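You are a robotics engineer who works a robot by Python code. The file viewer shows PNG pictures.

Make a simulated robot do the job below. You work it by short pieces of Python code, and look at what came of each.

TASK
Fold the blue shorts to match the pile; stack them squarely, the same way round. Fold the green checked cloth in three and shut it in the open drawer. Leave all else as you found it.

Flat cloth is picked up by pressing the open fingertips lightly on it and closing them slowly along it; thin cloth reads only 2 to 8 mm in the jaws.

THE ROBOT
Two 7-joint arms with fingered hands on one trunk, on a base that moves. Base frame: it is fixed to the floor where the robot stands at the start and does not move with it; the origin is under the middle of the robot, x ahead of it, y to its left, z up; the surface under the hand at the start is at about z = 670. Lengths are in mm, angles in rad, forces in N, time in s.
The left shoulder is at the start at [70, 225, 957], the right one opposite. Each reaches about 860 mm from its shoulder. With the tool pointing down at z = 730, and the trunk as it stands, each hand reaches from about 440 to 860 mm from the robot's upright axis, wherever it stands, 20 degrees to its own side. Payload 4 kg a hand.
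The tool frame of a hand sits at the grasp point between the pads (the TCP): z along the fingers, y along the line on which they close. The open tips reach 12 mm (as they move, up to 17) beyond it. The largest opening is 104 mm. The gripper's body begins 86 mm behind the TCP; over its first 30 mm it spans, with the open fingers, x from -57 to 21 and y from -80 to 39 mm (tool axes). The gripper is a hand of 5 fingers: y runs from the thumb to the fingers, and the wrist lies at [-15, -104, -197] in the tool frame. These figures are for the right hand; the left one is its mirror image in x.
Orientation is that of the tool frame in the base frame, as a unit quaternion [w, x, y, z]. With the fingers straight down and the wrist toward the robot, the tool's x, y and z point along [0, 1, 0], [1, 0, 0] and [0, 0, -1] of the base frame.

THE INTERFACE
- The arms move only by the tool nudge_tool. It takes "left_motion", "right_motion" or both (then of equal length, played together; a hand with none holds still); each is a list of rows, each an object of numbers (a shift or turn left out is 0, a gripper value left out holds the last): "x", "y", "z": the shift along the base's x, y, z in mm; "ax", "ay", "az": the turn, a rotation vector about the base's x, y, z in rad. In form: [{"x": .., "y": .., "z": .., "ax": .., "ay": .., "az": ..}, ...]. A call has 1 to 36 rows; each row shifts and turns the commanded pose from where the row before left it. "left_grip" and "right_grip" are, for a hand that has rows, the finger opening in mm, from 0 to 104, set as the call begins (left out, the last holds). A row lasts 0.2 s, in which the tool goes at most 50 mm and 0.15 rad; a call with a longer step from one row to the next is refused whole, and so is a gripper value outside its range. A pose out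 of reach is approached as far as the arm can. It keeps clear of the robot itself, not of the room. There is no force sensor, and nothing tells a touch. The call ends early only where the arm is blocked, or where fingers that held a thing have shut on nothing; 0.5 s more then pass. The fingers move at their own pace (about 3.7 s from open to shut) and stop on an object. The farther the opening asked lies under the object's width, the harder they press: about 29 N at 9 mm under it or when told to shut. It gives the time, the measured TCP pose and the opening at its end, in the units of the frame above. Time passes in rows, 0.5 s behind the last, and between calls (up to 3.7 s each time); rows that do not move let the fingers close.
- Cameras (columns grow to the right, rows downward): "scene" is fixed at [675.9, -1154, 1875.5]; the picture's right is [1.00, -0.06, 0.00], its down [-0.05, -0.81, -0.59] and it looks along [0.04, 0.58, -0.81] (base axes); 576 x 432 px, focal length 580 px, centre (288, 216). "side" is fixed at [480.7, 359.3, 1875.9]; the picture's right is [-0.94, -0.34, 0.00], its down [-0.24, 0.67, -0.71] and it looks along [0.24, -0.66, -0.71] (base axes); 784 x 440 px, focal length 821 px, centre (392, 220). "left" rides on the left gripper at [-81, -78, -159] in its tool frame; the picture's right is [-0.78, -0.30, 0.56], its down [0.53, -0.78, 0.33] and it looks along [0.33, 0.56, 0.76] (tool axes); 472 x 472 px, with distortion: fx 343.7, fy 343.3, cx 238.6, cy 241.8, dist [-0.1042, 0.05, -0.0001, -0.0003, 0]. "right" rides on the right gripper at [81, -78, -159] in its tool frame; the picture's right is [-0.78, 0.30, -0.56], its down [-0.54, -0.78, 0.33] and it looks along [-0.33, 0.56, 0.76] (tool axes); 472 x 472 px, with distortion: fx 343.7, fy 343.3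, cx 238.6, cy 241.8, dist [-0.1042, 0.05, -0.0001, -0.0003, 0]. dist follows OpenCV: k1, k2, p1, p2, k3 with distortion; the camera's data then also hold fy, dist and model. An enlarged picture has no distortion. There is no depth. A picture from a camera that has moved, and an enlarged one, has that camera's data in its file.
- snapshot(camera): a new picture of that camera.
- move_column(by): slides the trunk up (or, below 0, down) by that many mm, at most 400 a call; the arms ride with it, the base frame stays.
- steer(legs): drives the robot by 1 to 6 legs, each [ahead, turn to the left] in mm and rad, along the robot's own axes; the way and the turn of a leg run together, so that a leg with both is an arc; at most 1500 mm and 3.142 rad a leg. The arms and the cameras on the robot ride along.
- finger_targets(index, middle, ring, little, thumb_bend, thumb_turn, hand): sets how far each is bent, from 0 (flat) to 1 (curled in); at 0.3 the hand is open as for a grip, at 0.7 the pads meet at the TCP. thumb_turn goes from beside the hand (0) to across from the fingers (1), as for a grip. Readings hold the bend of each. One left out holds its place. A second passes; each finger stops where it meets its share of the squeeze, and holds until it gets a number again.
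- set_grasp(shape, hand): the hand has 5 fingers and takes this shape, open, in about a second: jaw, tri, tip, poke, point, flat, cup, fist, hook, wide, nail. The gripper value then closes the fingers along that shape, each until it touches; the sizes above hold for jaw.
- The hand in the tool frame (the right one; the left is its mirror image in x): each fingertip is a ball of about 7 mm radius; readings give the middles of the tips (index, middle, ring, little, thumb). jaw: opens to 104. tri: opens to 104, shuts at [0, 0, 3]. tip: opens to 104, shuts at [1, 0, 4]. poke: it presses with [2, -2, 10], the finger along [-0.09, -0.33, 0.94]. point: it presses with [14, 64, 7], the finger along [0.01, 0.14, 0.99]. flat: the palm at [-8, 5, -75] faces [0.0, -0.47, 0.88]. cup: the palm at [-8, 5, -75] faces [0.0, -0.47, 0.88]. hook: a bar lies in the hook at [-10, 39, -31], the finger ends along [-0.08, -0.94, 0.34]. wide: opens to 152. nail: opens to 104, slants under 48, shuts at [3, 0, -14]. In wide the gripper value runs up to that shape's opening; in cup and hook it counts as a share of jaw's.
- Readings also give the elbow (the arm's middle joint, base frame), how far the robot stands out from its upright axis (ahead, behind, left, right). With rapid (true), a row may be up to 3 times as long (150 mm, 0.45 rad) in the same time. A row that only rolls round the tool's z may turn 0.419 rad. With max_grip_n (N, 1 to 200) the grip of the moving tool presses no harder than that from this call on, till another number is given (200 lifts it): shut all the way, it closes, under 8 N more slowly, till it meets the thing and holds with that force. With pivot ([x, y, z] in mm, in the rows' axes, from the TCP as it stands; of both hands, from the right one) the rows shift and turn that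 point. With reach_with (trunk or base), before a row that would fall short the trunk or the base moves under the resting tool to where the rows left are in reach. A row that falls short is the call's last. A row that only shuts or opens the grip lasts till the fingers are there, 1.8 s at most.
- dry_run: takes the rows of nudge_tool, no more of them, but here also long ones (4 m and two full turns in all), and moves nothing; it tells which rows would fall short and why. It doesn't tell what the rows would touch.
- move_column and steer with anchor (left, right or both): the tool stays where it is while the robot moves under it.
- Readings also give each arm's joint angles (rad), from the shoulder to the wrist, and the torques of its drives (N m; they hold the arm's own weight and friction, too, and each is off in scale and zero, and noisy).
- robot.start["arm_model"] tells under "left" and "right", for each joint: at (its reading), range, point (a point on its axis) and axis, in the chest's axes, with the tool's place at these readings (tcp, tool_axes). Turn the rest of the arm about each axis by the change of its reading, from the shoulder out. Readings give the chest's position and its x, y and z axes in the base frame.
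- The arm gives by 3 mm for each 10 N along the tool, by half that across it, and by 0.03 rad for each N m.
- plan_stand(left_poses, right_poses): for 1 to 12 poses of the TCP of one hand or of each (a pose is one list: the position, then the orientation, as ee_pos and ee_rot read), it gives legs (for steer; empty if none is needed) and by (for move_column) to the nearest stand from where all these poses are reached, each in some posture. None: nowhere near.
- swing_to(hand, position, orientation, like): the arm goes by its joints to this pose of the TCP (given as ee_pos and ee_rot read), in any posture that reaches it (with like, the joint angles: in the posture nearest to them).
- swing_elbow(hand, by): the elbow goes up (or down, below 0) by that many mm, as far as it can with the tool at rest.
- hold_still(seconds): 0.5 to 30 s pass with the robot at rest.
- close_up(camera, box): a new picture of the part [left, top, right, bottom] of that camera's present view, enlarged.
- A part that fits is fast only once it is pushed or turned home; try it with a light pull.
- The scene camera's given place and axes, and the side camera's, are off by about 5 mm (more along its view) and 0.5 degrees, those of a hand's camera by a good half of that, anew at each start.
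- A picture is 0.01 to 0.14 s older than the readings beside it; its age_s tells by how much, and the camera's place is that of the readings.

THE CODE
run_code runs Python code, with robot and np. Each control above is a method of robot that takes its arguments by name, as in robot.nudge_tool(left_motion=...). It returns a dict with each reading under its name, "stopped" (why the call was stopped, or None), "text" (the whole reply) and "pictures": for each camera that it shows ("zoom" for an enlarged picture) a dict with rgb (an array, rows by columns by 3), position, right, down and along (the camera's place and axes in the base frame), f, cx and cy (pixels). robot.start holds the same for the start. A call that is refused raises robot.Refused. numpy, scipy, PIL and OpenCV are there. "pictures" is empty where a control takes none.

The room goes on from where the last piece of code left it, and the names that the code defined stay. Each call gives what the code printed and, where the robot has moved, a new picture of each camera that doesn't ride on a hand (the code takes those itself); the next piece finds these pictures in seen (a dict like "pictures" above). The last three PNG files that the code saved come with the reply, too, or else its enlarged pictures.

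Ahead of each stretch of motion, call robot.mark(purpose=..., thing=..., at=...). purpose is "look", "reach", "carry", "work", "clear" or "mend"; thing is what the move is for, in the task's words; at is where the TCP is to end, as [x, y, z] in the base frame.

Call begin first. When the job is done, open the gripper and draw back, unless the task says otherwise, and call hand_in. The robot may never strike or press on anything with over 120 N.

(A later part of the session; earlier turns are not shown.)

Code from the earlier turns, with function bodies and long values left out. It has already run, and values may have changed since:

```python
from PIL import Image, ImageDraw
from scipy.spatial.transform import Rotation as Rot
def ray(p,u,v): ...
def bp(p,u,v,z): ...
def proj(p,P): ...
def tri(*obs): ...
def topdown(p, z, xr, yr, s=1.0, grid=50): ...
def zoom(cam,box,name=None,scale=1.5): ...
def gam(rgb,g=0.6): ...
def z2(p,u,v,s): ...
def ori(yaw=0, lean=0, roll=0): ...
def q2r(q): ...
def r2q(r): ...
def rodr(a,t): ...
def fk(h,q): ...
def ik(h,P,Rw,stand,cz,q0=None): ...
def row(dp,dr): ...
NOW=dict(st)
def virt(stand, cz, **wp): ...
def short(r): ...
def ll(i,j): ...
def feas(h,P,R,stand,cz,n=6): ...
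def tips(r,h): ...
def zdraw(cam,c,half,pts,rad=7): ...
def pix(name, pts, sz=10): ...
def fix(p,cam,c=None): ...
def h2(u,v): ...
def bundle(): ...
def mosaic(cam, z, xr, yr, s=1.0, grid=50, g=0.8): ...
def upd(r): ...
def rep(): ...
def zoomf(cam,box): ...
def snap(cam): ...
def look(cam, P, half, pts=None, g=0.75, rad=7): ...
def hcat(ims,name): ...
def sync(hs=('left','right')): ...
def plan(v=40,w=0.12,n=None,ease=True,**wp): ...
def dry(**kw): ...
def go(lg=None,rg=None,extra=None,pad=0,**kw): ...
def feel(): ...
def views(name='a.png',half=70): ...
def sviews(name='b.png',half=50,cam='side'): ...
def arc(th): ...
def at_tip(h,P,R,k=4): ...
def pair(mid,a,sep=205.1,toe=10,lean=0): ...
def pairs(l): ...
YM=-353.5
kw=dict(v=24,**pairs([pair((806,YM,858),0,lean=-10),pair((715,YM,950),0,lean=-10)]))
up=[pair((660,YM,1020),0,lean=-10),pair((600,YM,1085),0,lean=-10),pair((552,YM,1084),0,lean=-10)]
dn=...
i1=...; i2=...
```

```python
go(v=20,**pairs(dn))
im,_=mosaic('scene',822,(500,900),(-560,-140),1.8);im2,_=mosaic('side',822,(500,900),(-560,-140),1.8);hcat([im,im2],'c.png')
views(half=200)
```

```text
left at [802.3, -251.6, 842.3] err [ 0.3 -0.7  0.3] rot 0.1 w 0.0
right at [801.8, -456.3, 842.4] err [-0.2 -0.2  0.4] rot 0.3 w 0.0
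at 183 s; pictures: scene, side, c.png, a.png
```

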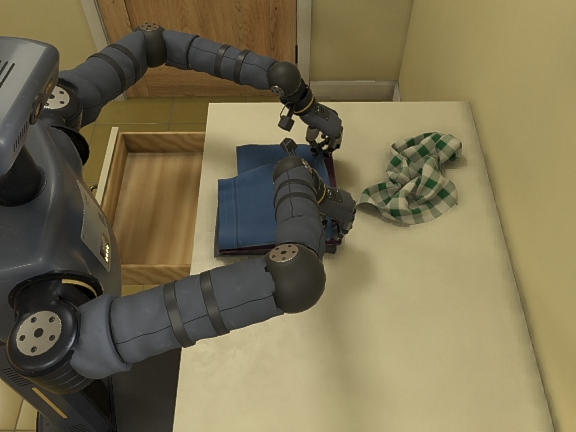

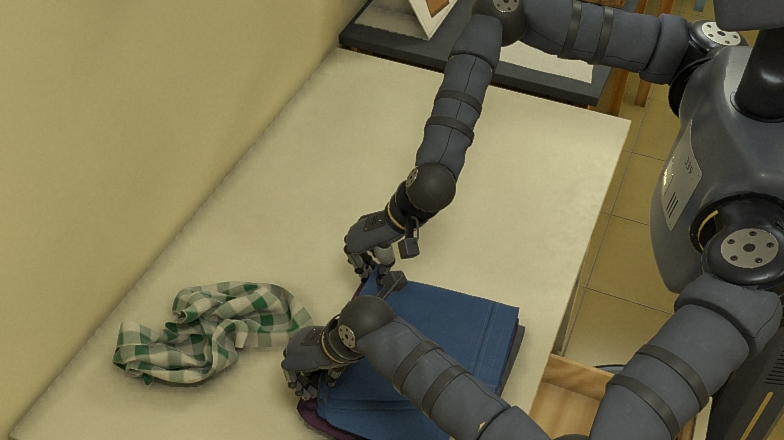

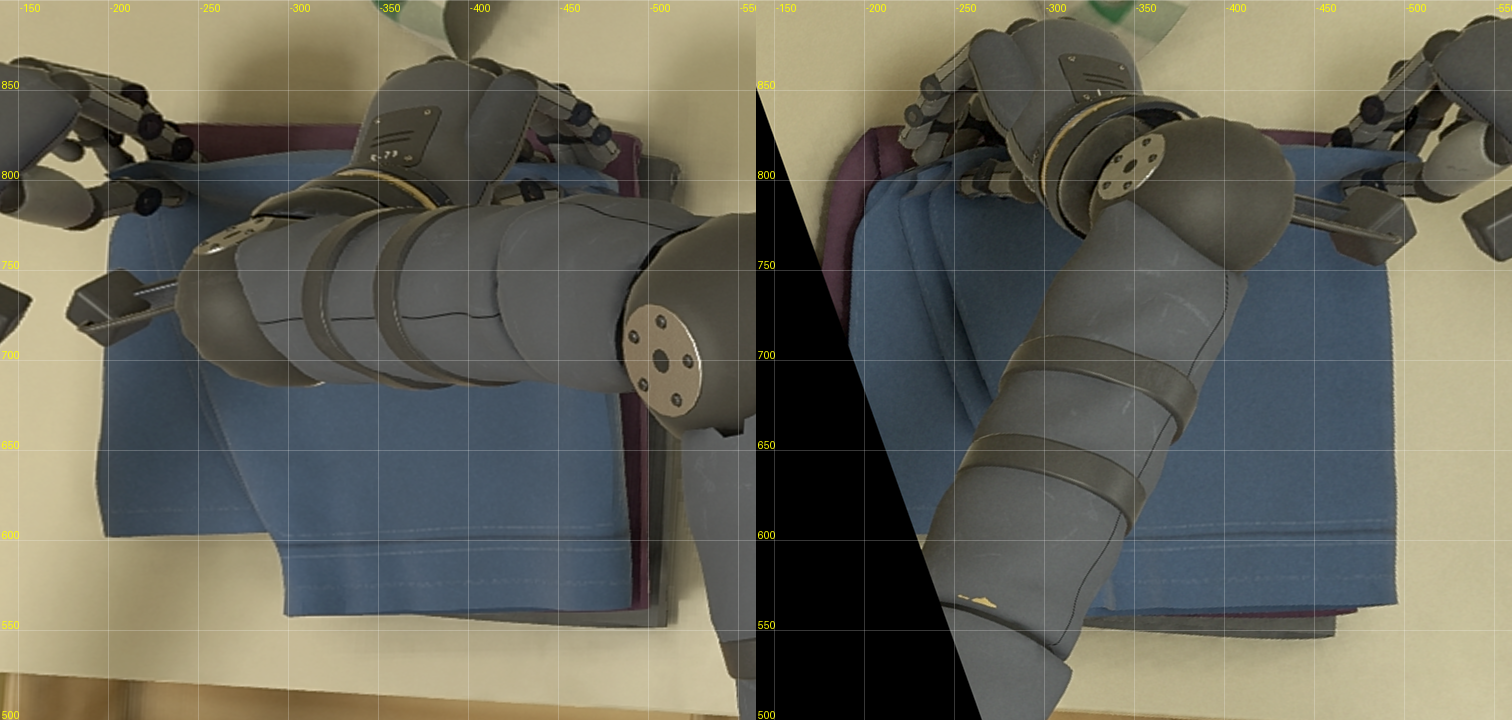

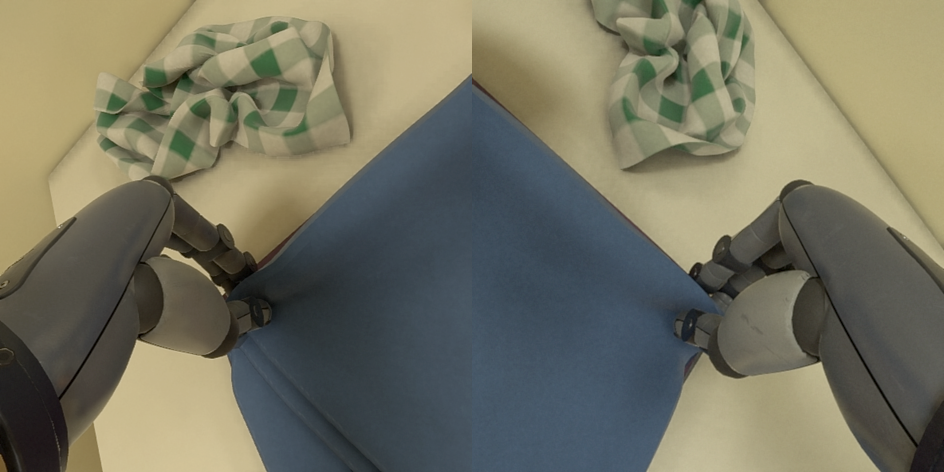

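```python
robot.mark(purpose='clear',thing='blue shorts',at=[830,-458,890])
go(lg=45,rg=45,n=7,ease=False,**pairs([pair((824,YM,849),0,lean=4)]))
go(v=25,left=[((826,-248,895),ori(-10,4))],right=[((826,-462,895),ori(10,4))])
i1,al=look('left',(910,-365,795),75,g=.8);i2,ar=look('right',(910,-365,795),75,g=.8);hcat([i1.resize((708,708)),i2.resize((708,708))],'a.png')
_,g1=look('right',(1090,-340,795),90,g=.8);_.resize((708,708)).save('b.png')
```

```text
left at [824.4, -250.4, 849.3] err [0.4 0.5 0.3] rot 0.4 w 45.4
right at [824.5, -456.1, 848.8] err [ 0.5 -0.1 -0.2] rot 0.4 w 44.9
left at [826.5, -249.3, 896.5] err [ 0.5 -1.3  1.5] rot 0.3 w 45.4
right at [826.4, -462.2, 895.2] err [ 0.4 -0.2  0.2] rot 0.4 w 44.9
at 186 s; pictures: scene, side, a.png, b.png
```

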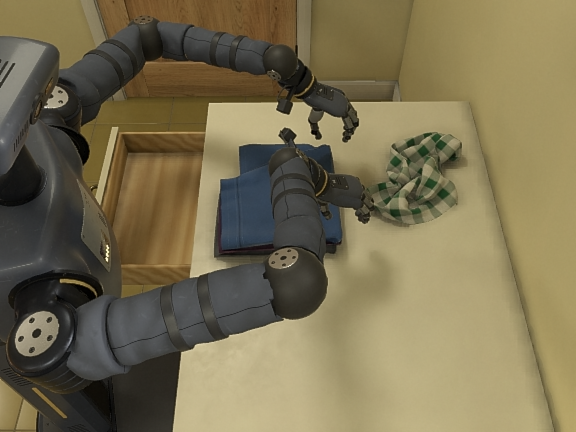

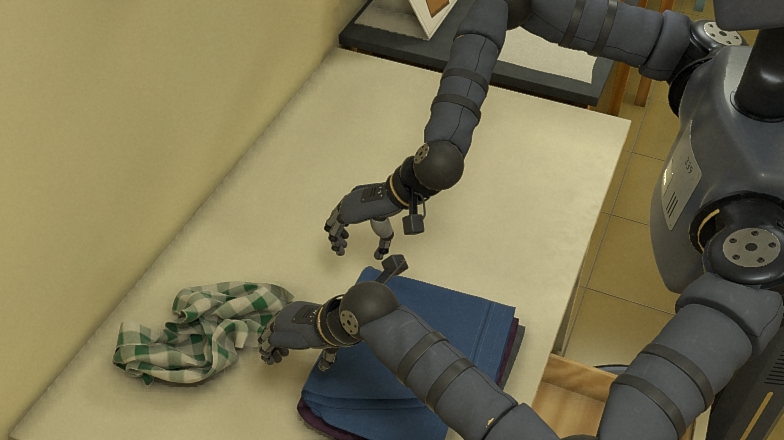

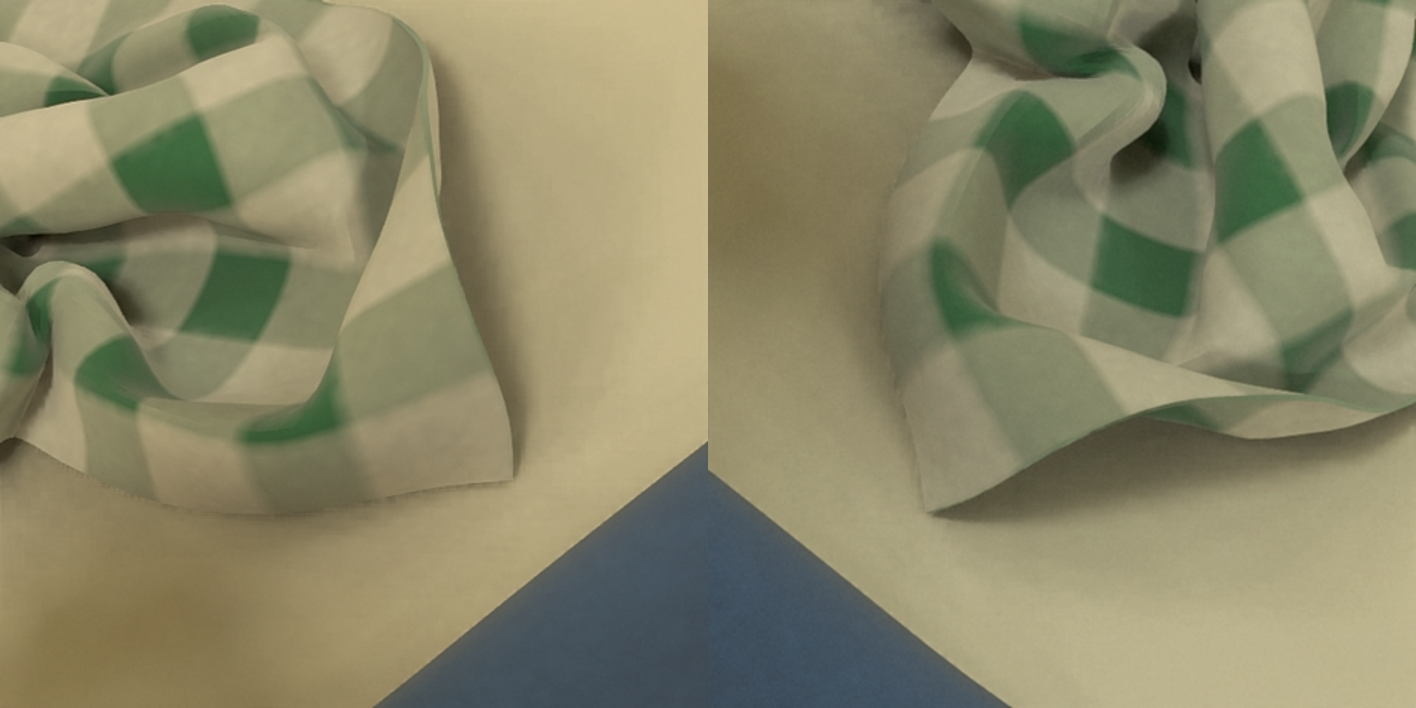

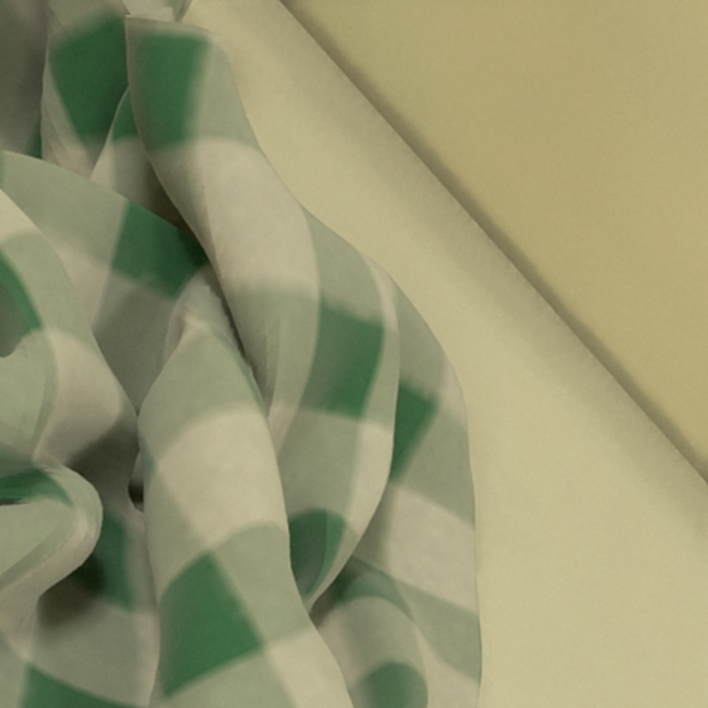

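```python
def t2(a,b,s=1.5): return tri(z2(al,*a,s),z2(ar,*b,s))
for n,a,b_ in [('tip',(514,480),(222,514)),('AB1',(500,385),(322,467)),('AB2',(453,263),(418,415)),('in11',(342,425),(245,345)),('AD1',(362,503),(190,390)),('in21',(343,325),(355,335))]: print(n,t2(a,b_))
im,_=mosaic('scene',822,(500,900),(-560,-140),1.8);im2,_=mosaic('side',822,(500,900),(-560,-140),1.8);hcat([im,im2],'c.png')
```

```text
tip (array([ 863.6, -368.1,  794. ]), [0.9, 0.9])
AB1 (array([ 873.3, -376.1,  810. ]), [0.9, 0.9])
AB2 (array([ 885.2, -382.8,  828.4]), [0.6, 0.6])
in11 (array([ 881.3, -351.9,  817. ]), [1.6, 1.6])
AD1 (array([ 880.8, -347.1,  793.1]), [1.4, 1.4])
in21 (array([ 893.6, -364.3,  823.9]), [1.3, 1.3])
at 186 s; pictures: c.png
```

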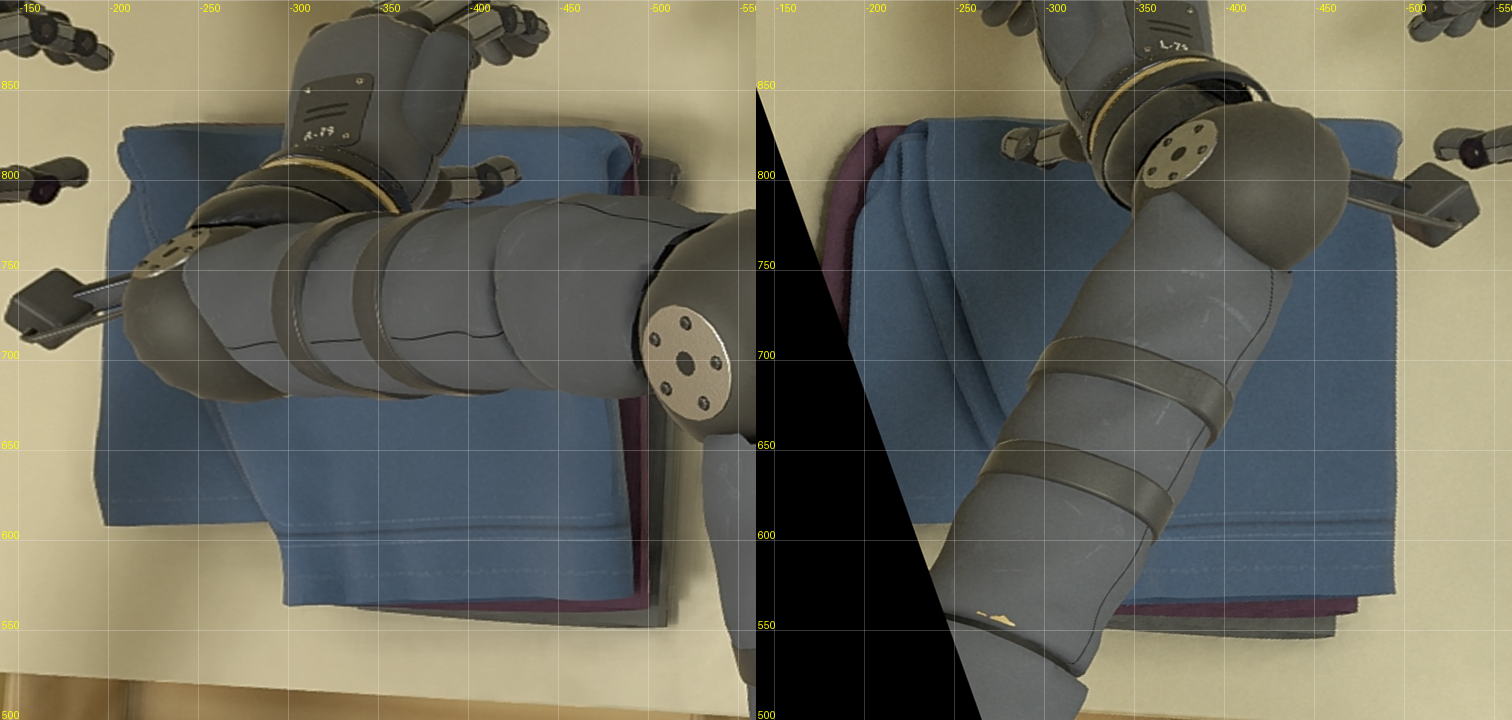

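```python
RA=Rot.from_euler('y',-10,degrees=True)*ori(-84)
robot.mark(purpose='reach',thing='green checked cloth, near corner',at=[886,-366,798])
kw=dict(left=[((850,-275,905),ori(-35,3)),((880,-350,880),Rot.from_euler('y',-8,degrees=True)*ori(-76)),((883,-366,840),RA)],
        right=[((815,-580,930),ori(12,4)),((770,-740,970),ori(18,4)),((750,-790,985),ori(20,4))],v=40,w=.13)
if dry(left=kw['left']+[((886,-366,797),None)],right=kw['right']+[(kw['right'][-1][0],None)],v=40,w=.13):
    go(lg=50,**kw)
    T=tips(NOW,'left');print(T.round())
    i1,_=look('left',(886,-366,800),70,T+[3,0,-42]);i2,_=look('scene',(886,-366,810),70,T+[3,0,-42]);hcat([i1,i2],'a.png')
```

```text
dry 13 rows: every row is in reach
left at [883.5, -366.6, 840.9] err [ 0.5 -0.6  0.9] rot 0.3 w 48.5
right at [750.7, -790.4, 984.8] err [ 0.7 -0.4 -0.2] rot 0.1 w 44.9
[[ 881. -399.  837.]
 [ 899. -398.  840.]
 [ 914. -396.  847.]
 [ 927. -397.  861.]
 [ 880. -333.  837.]]
at 190 s; pictures: scene, side, a.png
```

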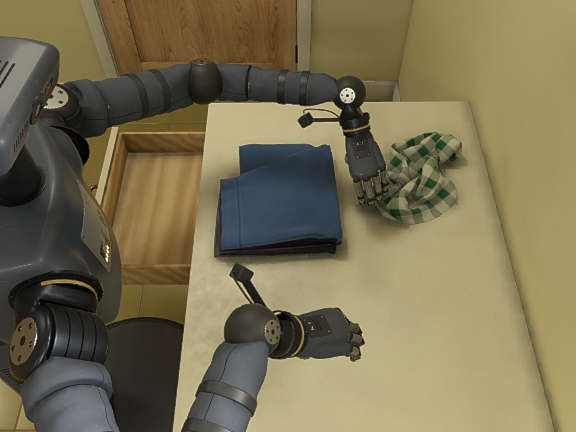

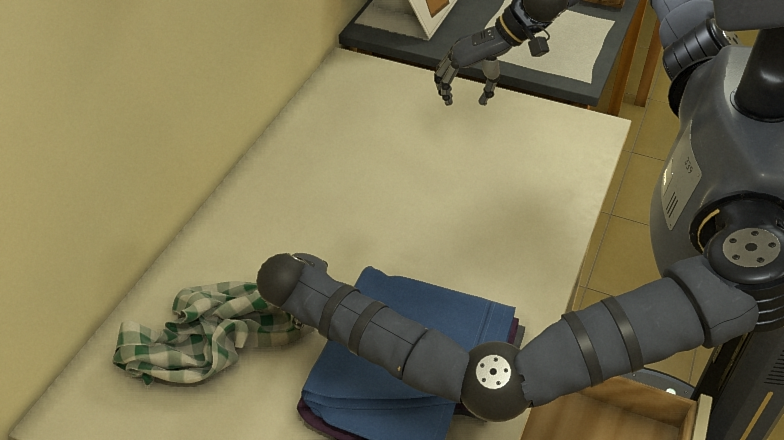

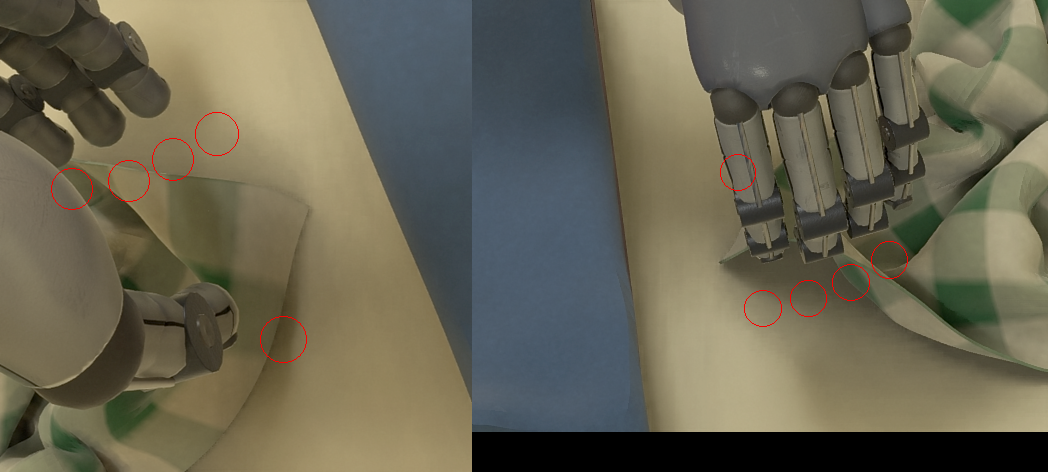

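```python
go(left=[((886,-367,797),None)],v=14)
go(lg=0,left=[((886,-367,797),None)],n=1,ease=False,pad=8);feel()
i1,_=look('left',(886,-366,800),70);i2,_=look('scene',(886,-366,810),70);hcat([i1,i2],'a.png')
```

```text
left at [886.0, -367.4, 798.0] err [ 0.  -0.4  1. ] rot 0.4 w 48.5
left at [886.1, -367.4, 797.8] err [ 0.1 -0.4  0.8] rot 0.3 w 0.0
left tipz [793.2 794.9 800.7 817.2 797.6] bend [0.71, 0.71, 0.72, 0.72, 0.72, 1.0] tq [14.49, 0.73, 6.55, 2.46, 0.51, 0.39, 0.05]
right tipz [983.  983.6 986.7 999.2 979.9] bend [0.52, 0.53, 0.53, 0.52, 0.52, 1.0] tq [8.38, -5.75, 5.72, -2.05, -0.63, 0.41, 0.08]
at 195 s; pictures: scene, side, a.png
```

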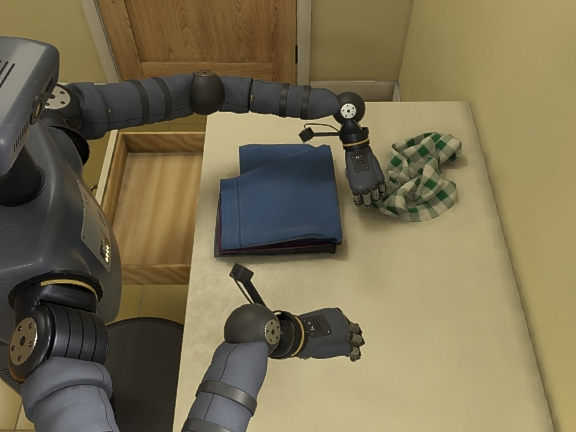

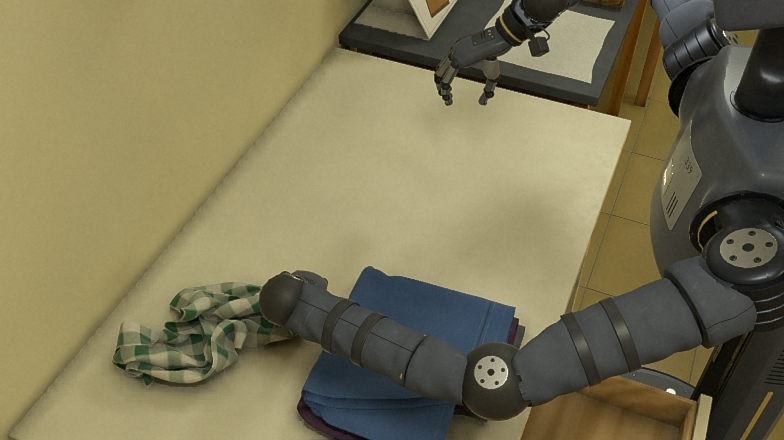

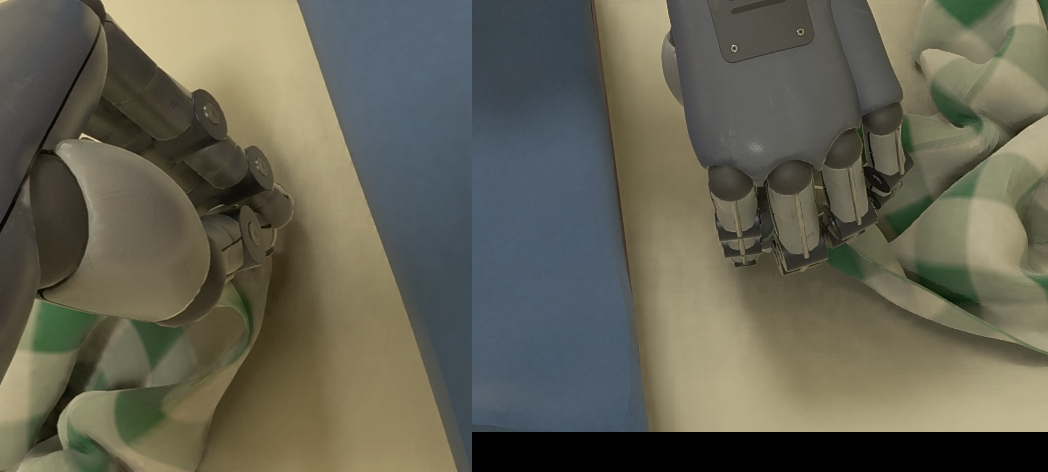

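```python
robot.mark(purpose='carry',thing='green checked cloth: lift it by one corner to shake it out',at=[820,-600,1330])
go(left=[((890,-375,900),None)],v=20);feel()
i1,_=look('left',np.array(NOW['left_ee_pos'])-[0,0,20],70);i2,_=look('scene',np.array(NOW['left_ee_pos'])-[0,0,20],90);i3,_=look('right',np.array(NOW['left_ee_pos'])-[0,0,20],90);hcat([i1,i2,i3],'a.png')
```

```text
left at [890.0, -375.2, 900.8] err [ 0.  -0.2  0.8] rot 0.3 w 0.0
left tipz [896.2 897.9 903.7 920.2 900.6] bend [0.71, 0.71, 0.72, 0.72, 0.72, 1.0] tq [14.88, -0.13, 7.45, 2.04, 0.53, 0.52, 0.03]
right tipz [983.  983.6 986.7 999.2 979.9] bend [0.52, 0.53, 0.53, 0.52, 0.52, 1.0] tq [8.37, -5.92, 5.48, -2.11, -0.61, 0.39, 0.06]
at 197 s; pictures: scene, side, a.png
```

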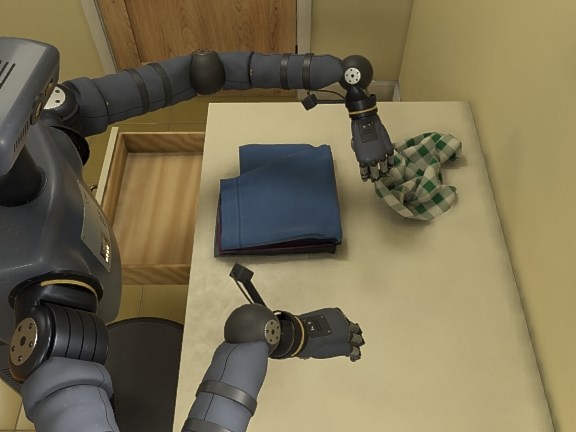

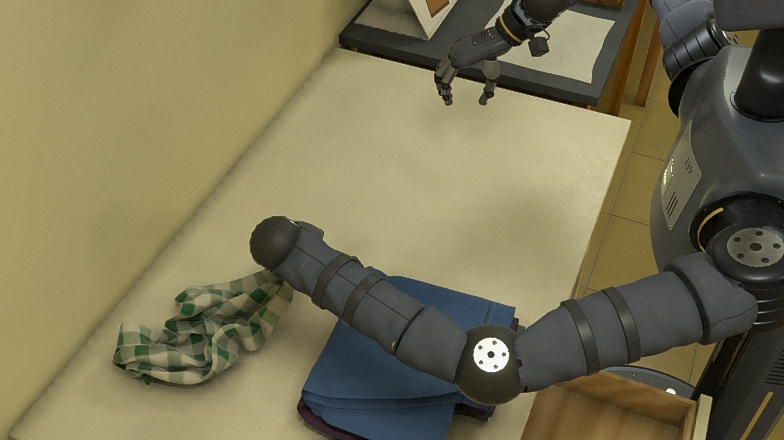

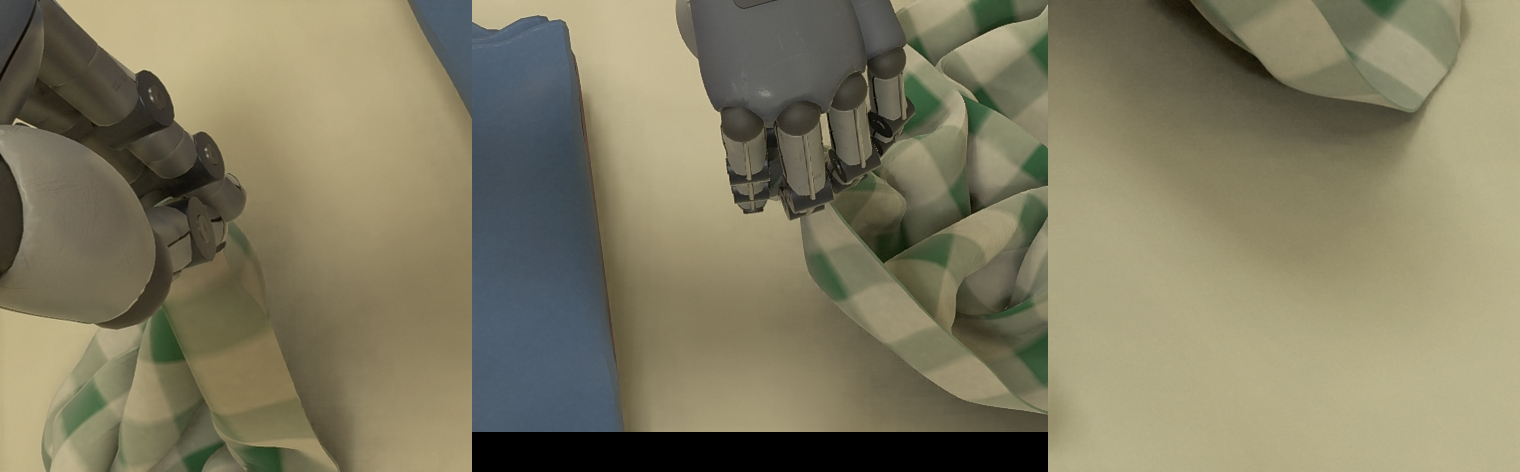

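```python
kw=dict(left=[((900,-420,1000),None),((895,-560,1110),ori(-70,5))],v=32)
if dry(**kw):
    go(**kw)
    upd(robot.move_column(by=230));rep();sync()
    P=np.array(NOW['left_ee_pos'])-[0,0,280]
    i1,ps=look('scene',P,260);i2,pd=look('side',P,260);hcat([i1,i2],'a.png');views('b.png',half=300)
```

```text
dry 11 rows: every row is in reach
left at [895.4, -561.0, 1110.4] err [ 0.4 -1.   0.4] rot 0.2 w 0.0
t 203.7 base [265.4, -620.9, 0.2] chest [265.8, -623.0, 1354.6]
left [895.4, -561.2, 1339.8] [0.044, 0.984, 0.174, 0.008] w 0.0 q [1.717, 0.065, -1.164, 0.785, 1.838, -1.389, -0.661] elbow [606.0, -319.0, 1411.0]
right [750.4, -790.5, 1213.6] [0.019, 0.573, 0.819, 0.028] w 44.9 q [2.286, 1.36, -2.138, 2.4, 1.185, -1.117, 0.993] elbow [514.0, -1127.0, 1403.0]
at 207 s; pictures: scene, side, a.png, b.png
```

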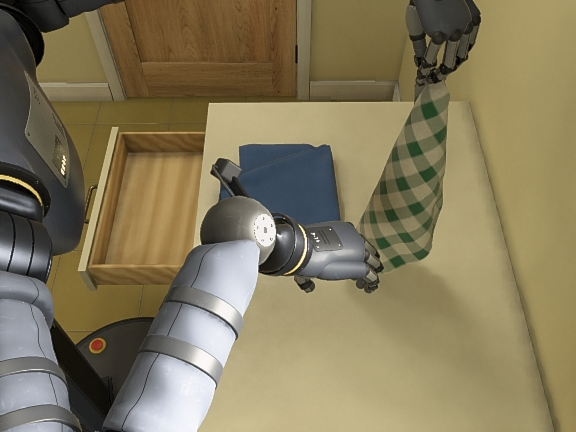

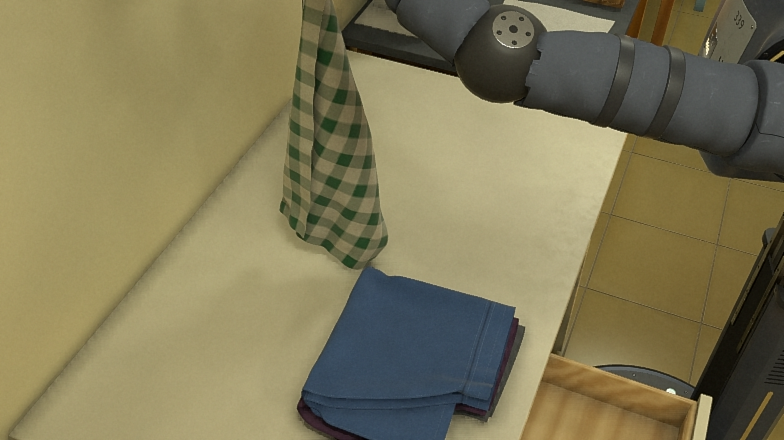

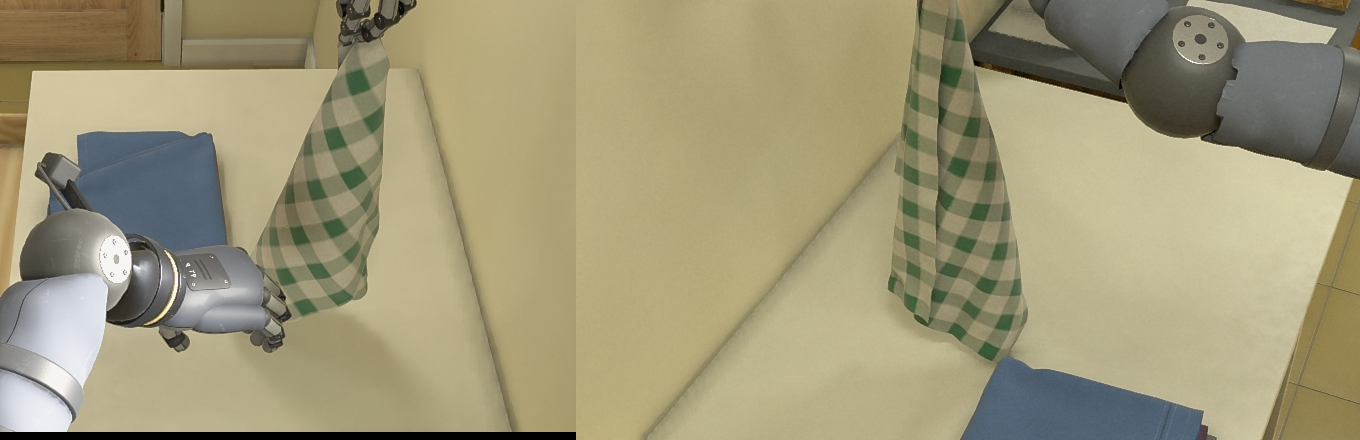

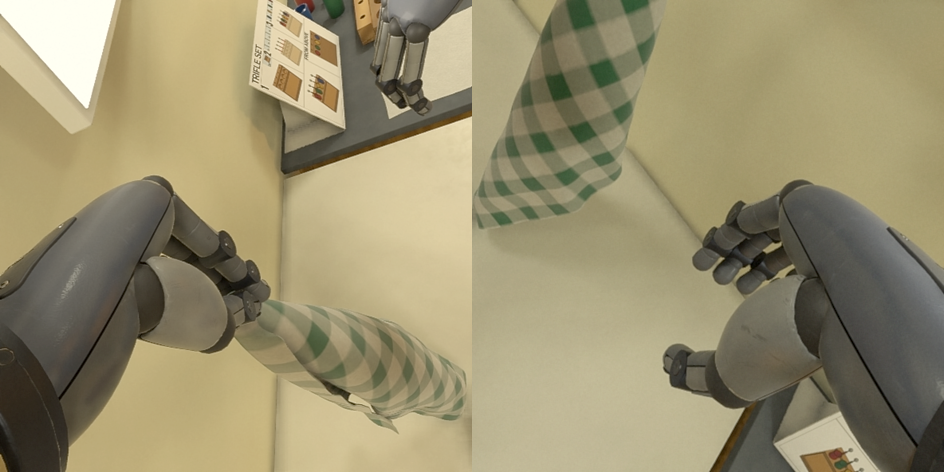

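```python
P=np.array([885,-545,980.])
i1,ps=look('scene',P,170);i1.resize((1152,864),Image.LANCZOS).save('a.png')
i2,pd=look('side',P,170);i2.resize((1372,770),Image.LANCZOS).save('b.png')
i3,pl=look('left',P,170);i4,pr=look('right',P,170);hcat([i3.resize((708,708)),i4.resize((708,708))],'c.png')
```

```text
at 207 s; pictures: a.png, b.png, c.png
```

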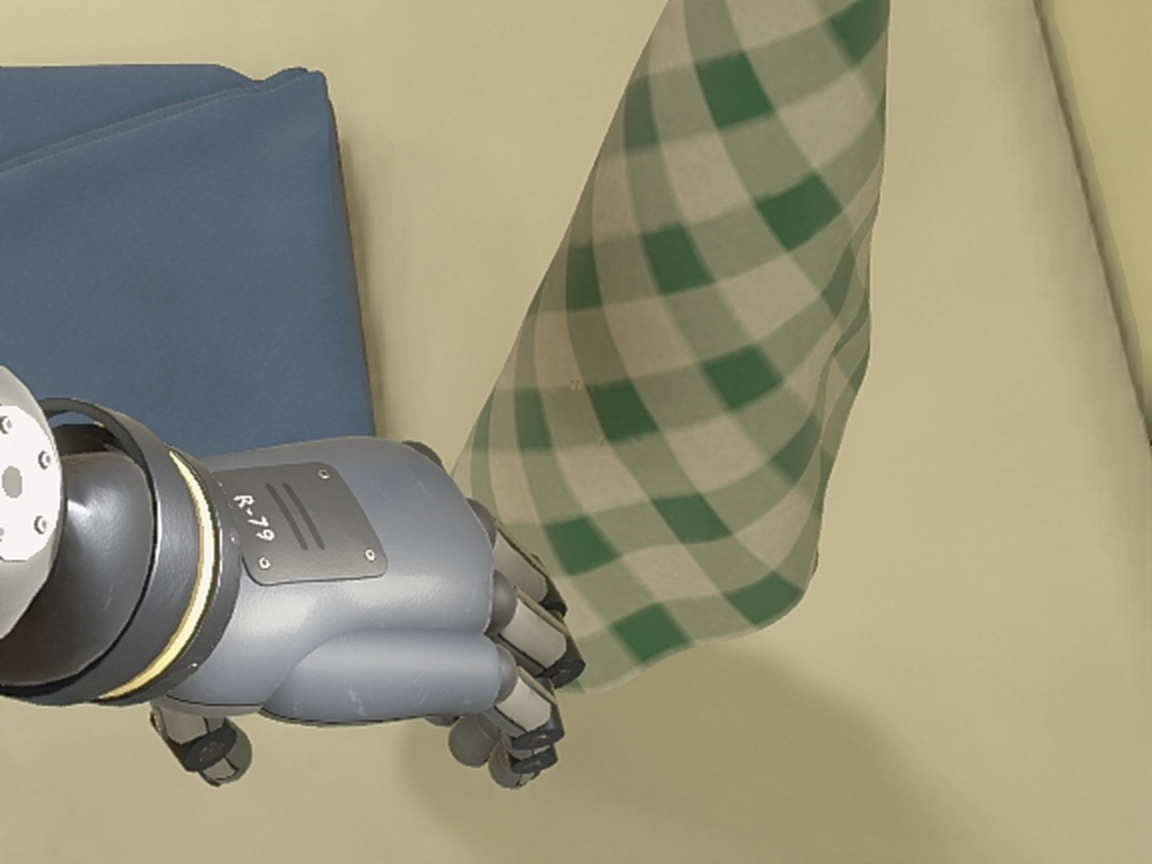

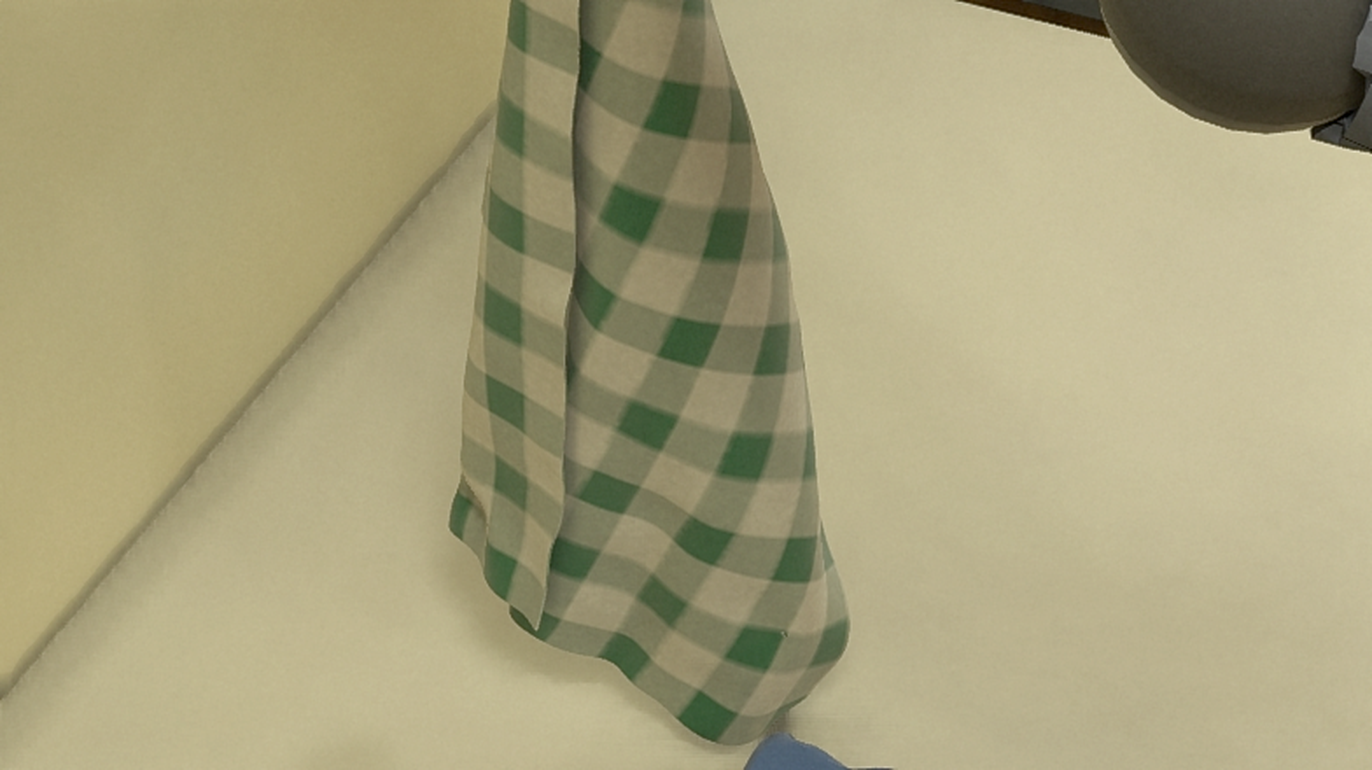

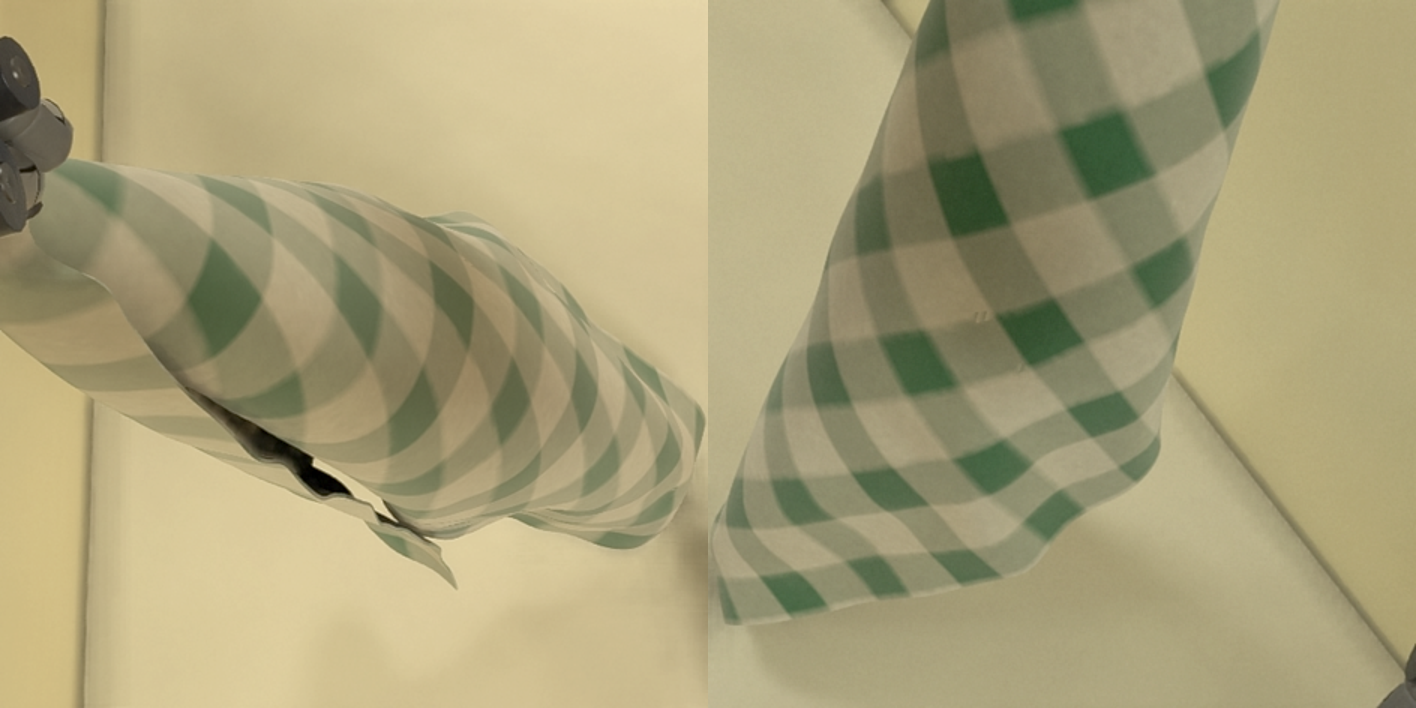

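```python
Dc_=tri(z2(pd,540,628,1.75),z2(pl,457,588,1.5));print('D',Dc_,np.linalg.norm(Dc_[0]-NOW['left_ee_pos']))
print('rim',tri(z2(ps,650,632,2),z2(pr,258,565,1.5)),tri(z2(ps,760,598,2),z2(pr,345,515,1.5)))
print('low',bp(*z2(pd,720,743,1.75),782).round(),bp(*z2(pr,25,622,1.5),782).round(),tri(z2(pd,708,715,1.75),z2(pl,620,540,1.5)))
Lr=snap('left')
for uv in [(72,133),(90,108),(0,35),(110,0)]:
    o,d=ray(Lr,*uv);print(uv,[(o+d*(xx-o[0])/d[0]).round().tolist() for xx in (1170,1100)])
i1,pa=look('side',Dc_[0],60);i2,pb=look('left',Dc_[0],70);hcat([i1,i2],'a.png')
Image.fromarray(Lr['rgb']).resize((944,944)).save('b.png')
```

```text
D (array([ 936.1, -483.6,  867.2]), [1.0, 1.0]) 480.6547721598111
rim (array([ 907.9, -598.9,  891.4]), [16.4, 16.4]) (array([ 946.9, -605.6,  922.2]), [16.7, 16.7])
low [ 864. -515.  782.] [ 828. -547.  782.] (array([ 865.9, -507.7,  808.7]), [0.4, 0.4])
(72, 133) [[1170.0, -836.0, 1363.0], [1100.0, -775.0, 1387.0]]
(90, 108) [[1170.0, -895.0, 1352.0], [1100.0, -823.0, 1378.0]]
(0, 35) [[1170.0, -902.0, 1481.0], [1100.0, -829.0, 1483.0]]
(110, 0) [[1170.0, -1144.0, 1386.0], [1100.0, -1027.0, 1405.0]]
at 207 s; pictures: a.png, b.png
```

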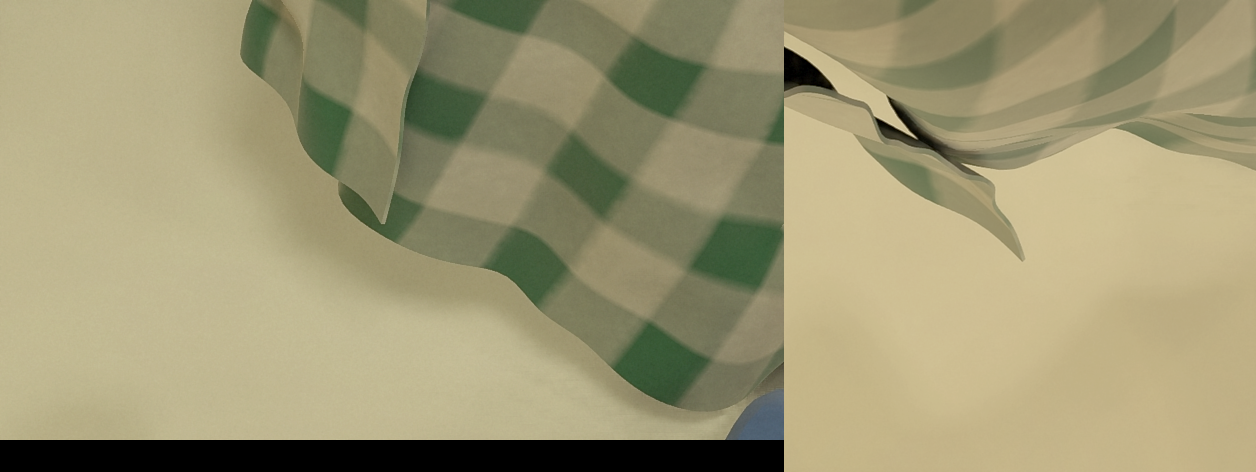

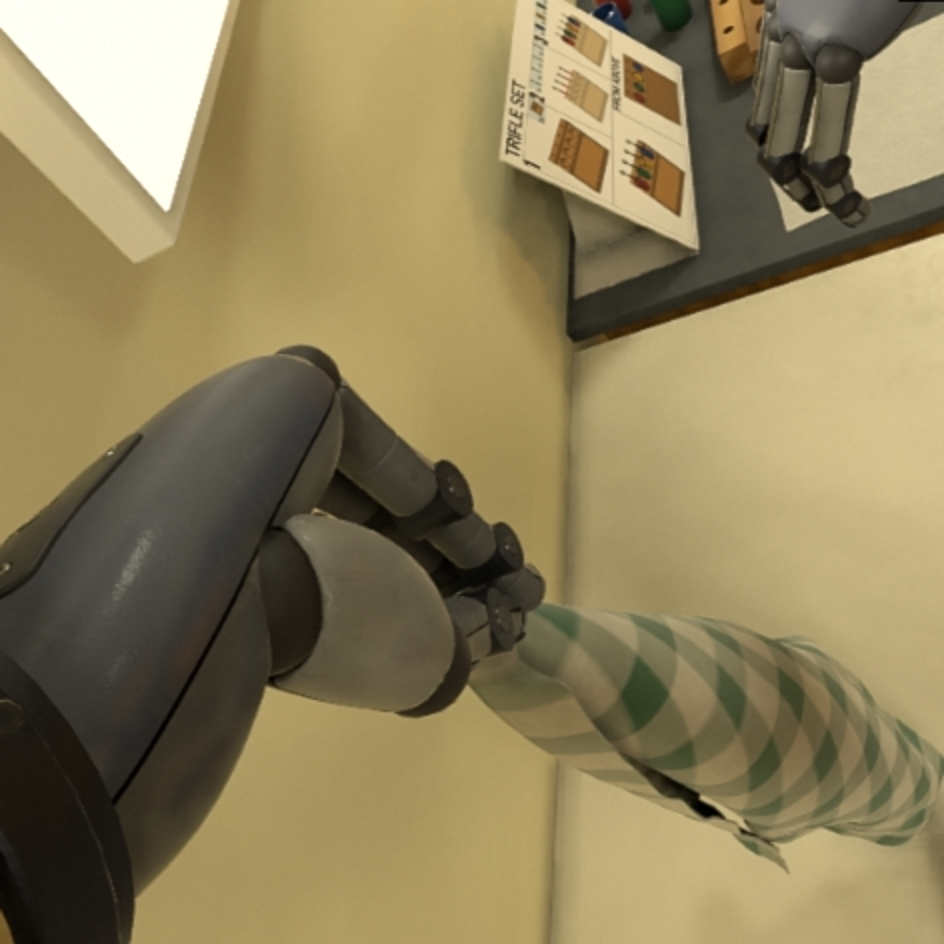

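```python
upd(robot.steer(legs=[[0,-0.45]]));rep();sync()
kw=dict(left=[((810,-790,1420),ori(-40,0)),((760,-700,1445),ori(45,0))],v=30,w=.12)
if dry(**kw):
    go(**kw);rep()
```

```text
t 208.8 base [264.0, -623.5, -0.24] chest [266.3, -621.5, 1354.6]
left [861.4, -836.8, 1340.1] [0.045, 0.998, -0.046, -0.003] w 0.0 q [1.717, 0.065, -1.162, 0.785, 1.836, -1.389, -0.66] elbow [704.0, -496.0, 1411.0]
right [632.0, -982.0, 1215.0] [0.025, 0.74, 0.672, 0.023] w 44.9 q [2.286, 1.358, -2.135, 2.396, 1.189, -1.119, 0.991] elbow [273.0, -1185.0, 1403.0]
dry 22 rows: every row is in reach
left at [759.0, -701.2, 1445.6] err [-1.  -1.2  0.6] rot 0.3 w 0.0
t 214.0 base [264.0, -623.5, -0.24] chest [265.0, -623.0, 1354.9]
left [759.0, -701.2, 1445.6] [0.001, 0.382, 0.924, 0.002] w 0.0 q [2.498, 0.061, -1.951, 1.307, 1.943, -1.913, 1.99] elbow [585.0, -468.0, 1615.0]
right [630.8, -983.2, 1214.7] [0.025, 0.74, 0.672, 0.023] w 44.9 q [2.285, 1.358, -2.136, 2.396, 1.187, -1.117, 0.991] elbow [273.0, -1185.0, 1403.0]
at 214 s; pictures: scene, side
```

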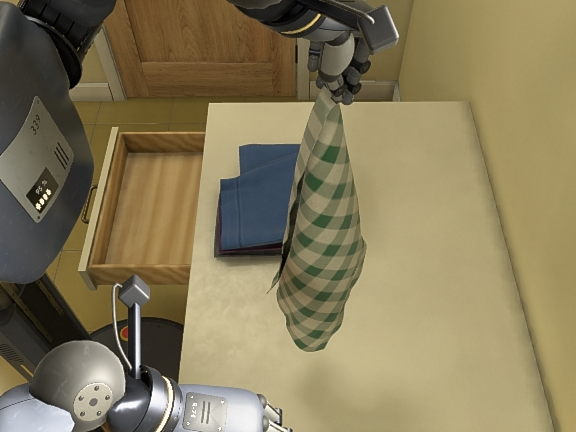

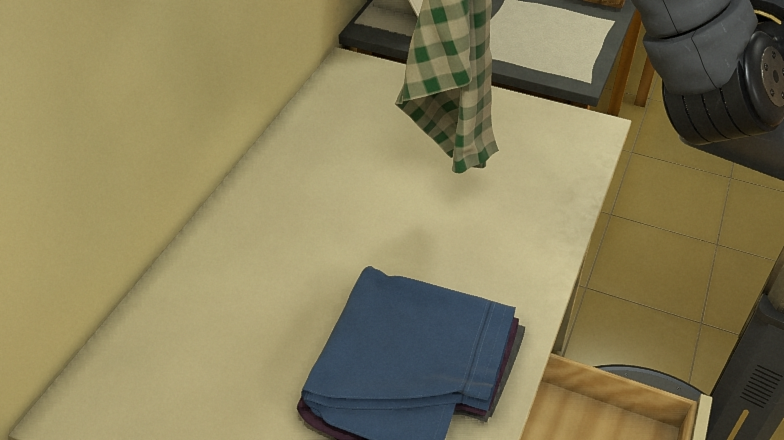

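```python
P=np.array([750,-680,1000.])
i1,ps=look('scene',P,170);i1.resize((1152,864),Image.LANCZOS).save('a.png')
i2,pd=look('side',P-[0,0,30],150);i2.resize((1372,770),Image.LANCZOS).save('b.png')
i3,pl=look('left',P,170);i4,pr=look('right',P,170);hcat([i3.resize((708,708)),i4.resize((708,708))],'c.png')
print(NOW['time_s'])
```

```text
214.0
at 217 s; pictures: a.png, b.png, c.png
```

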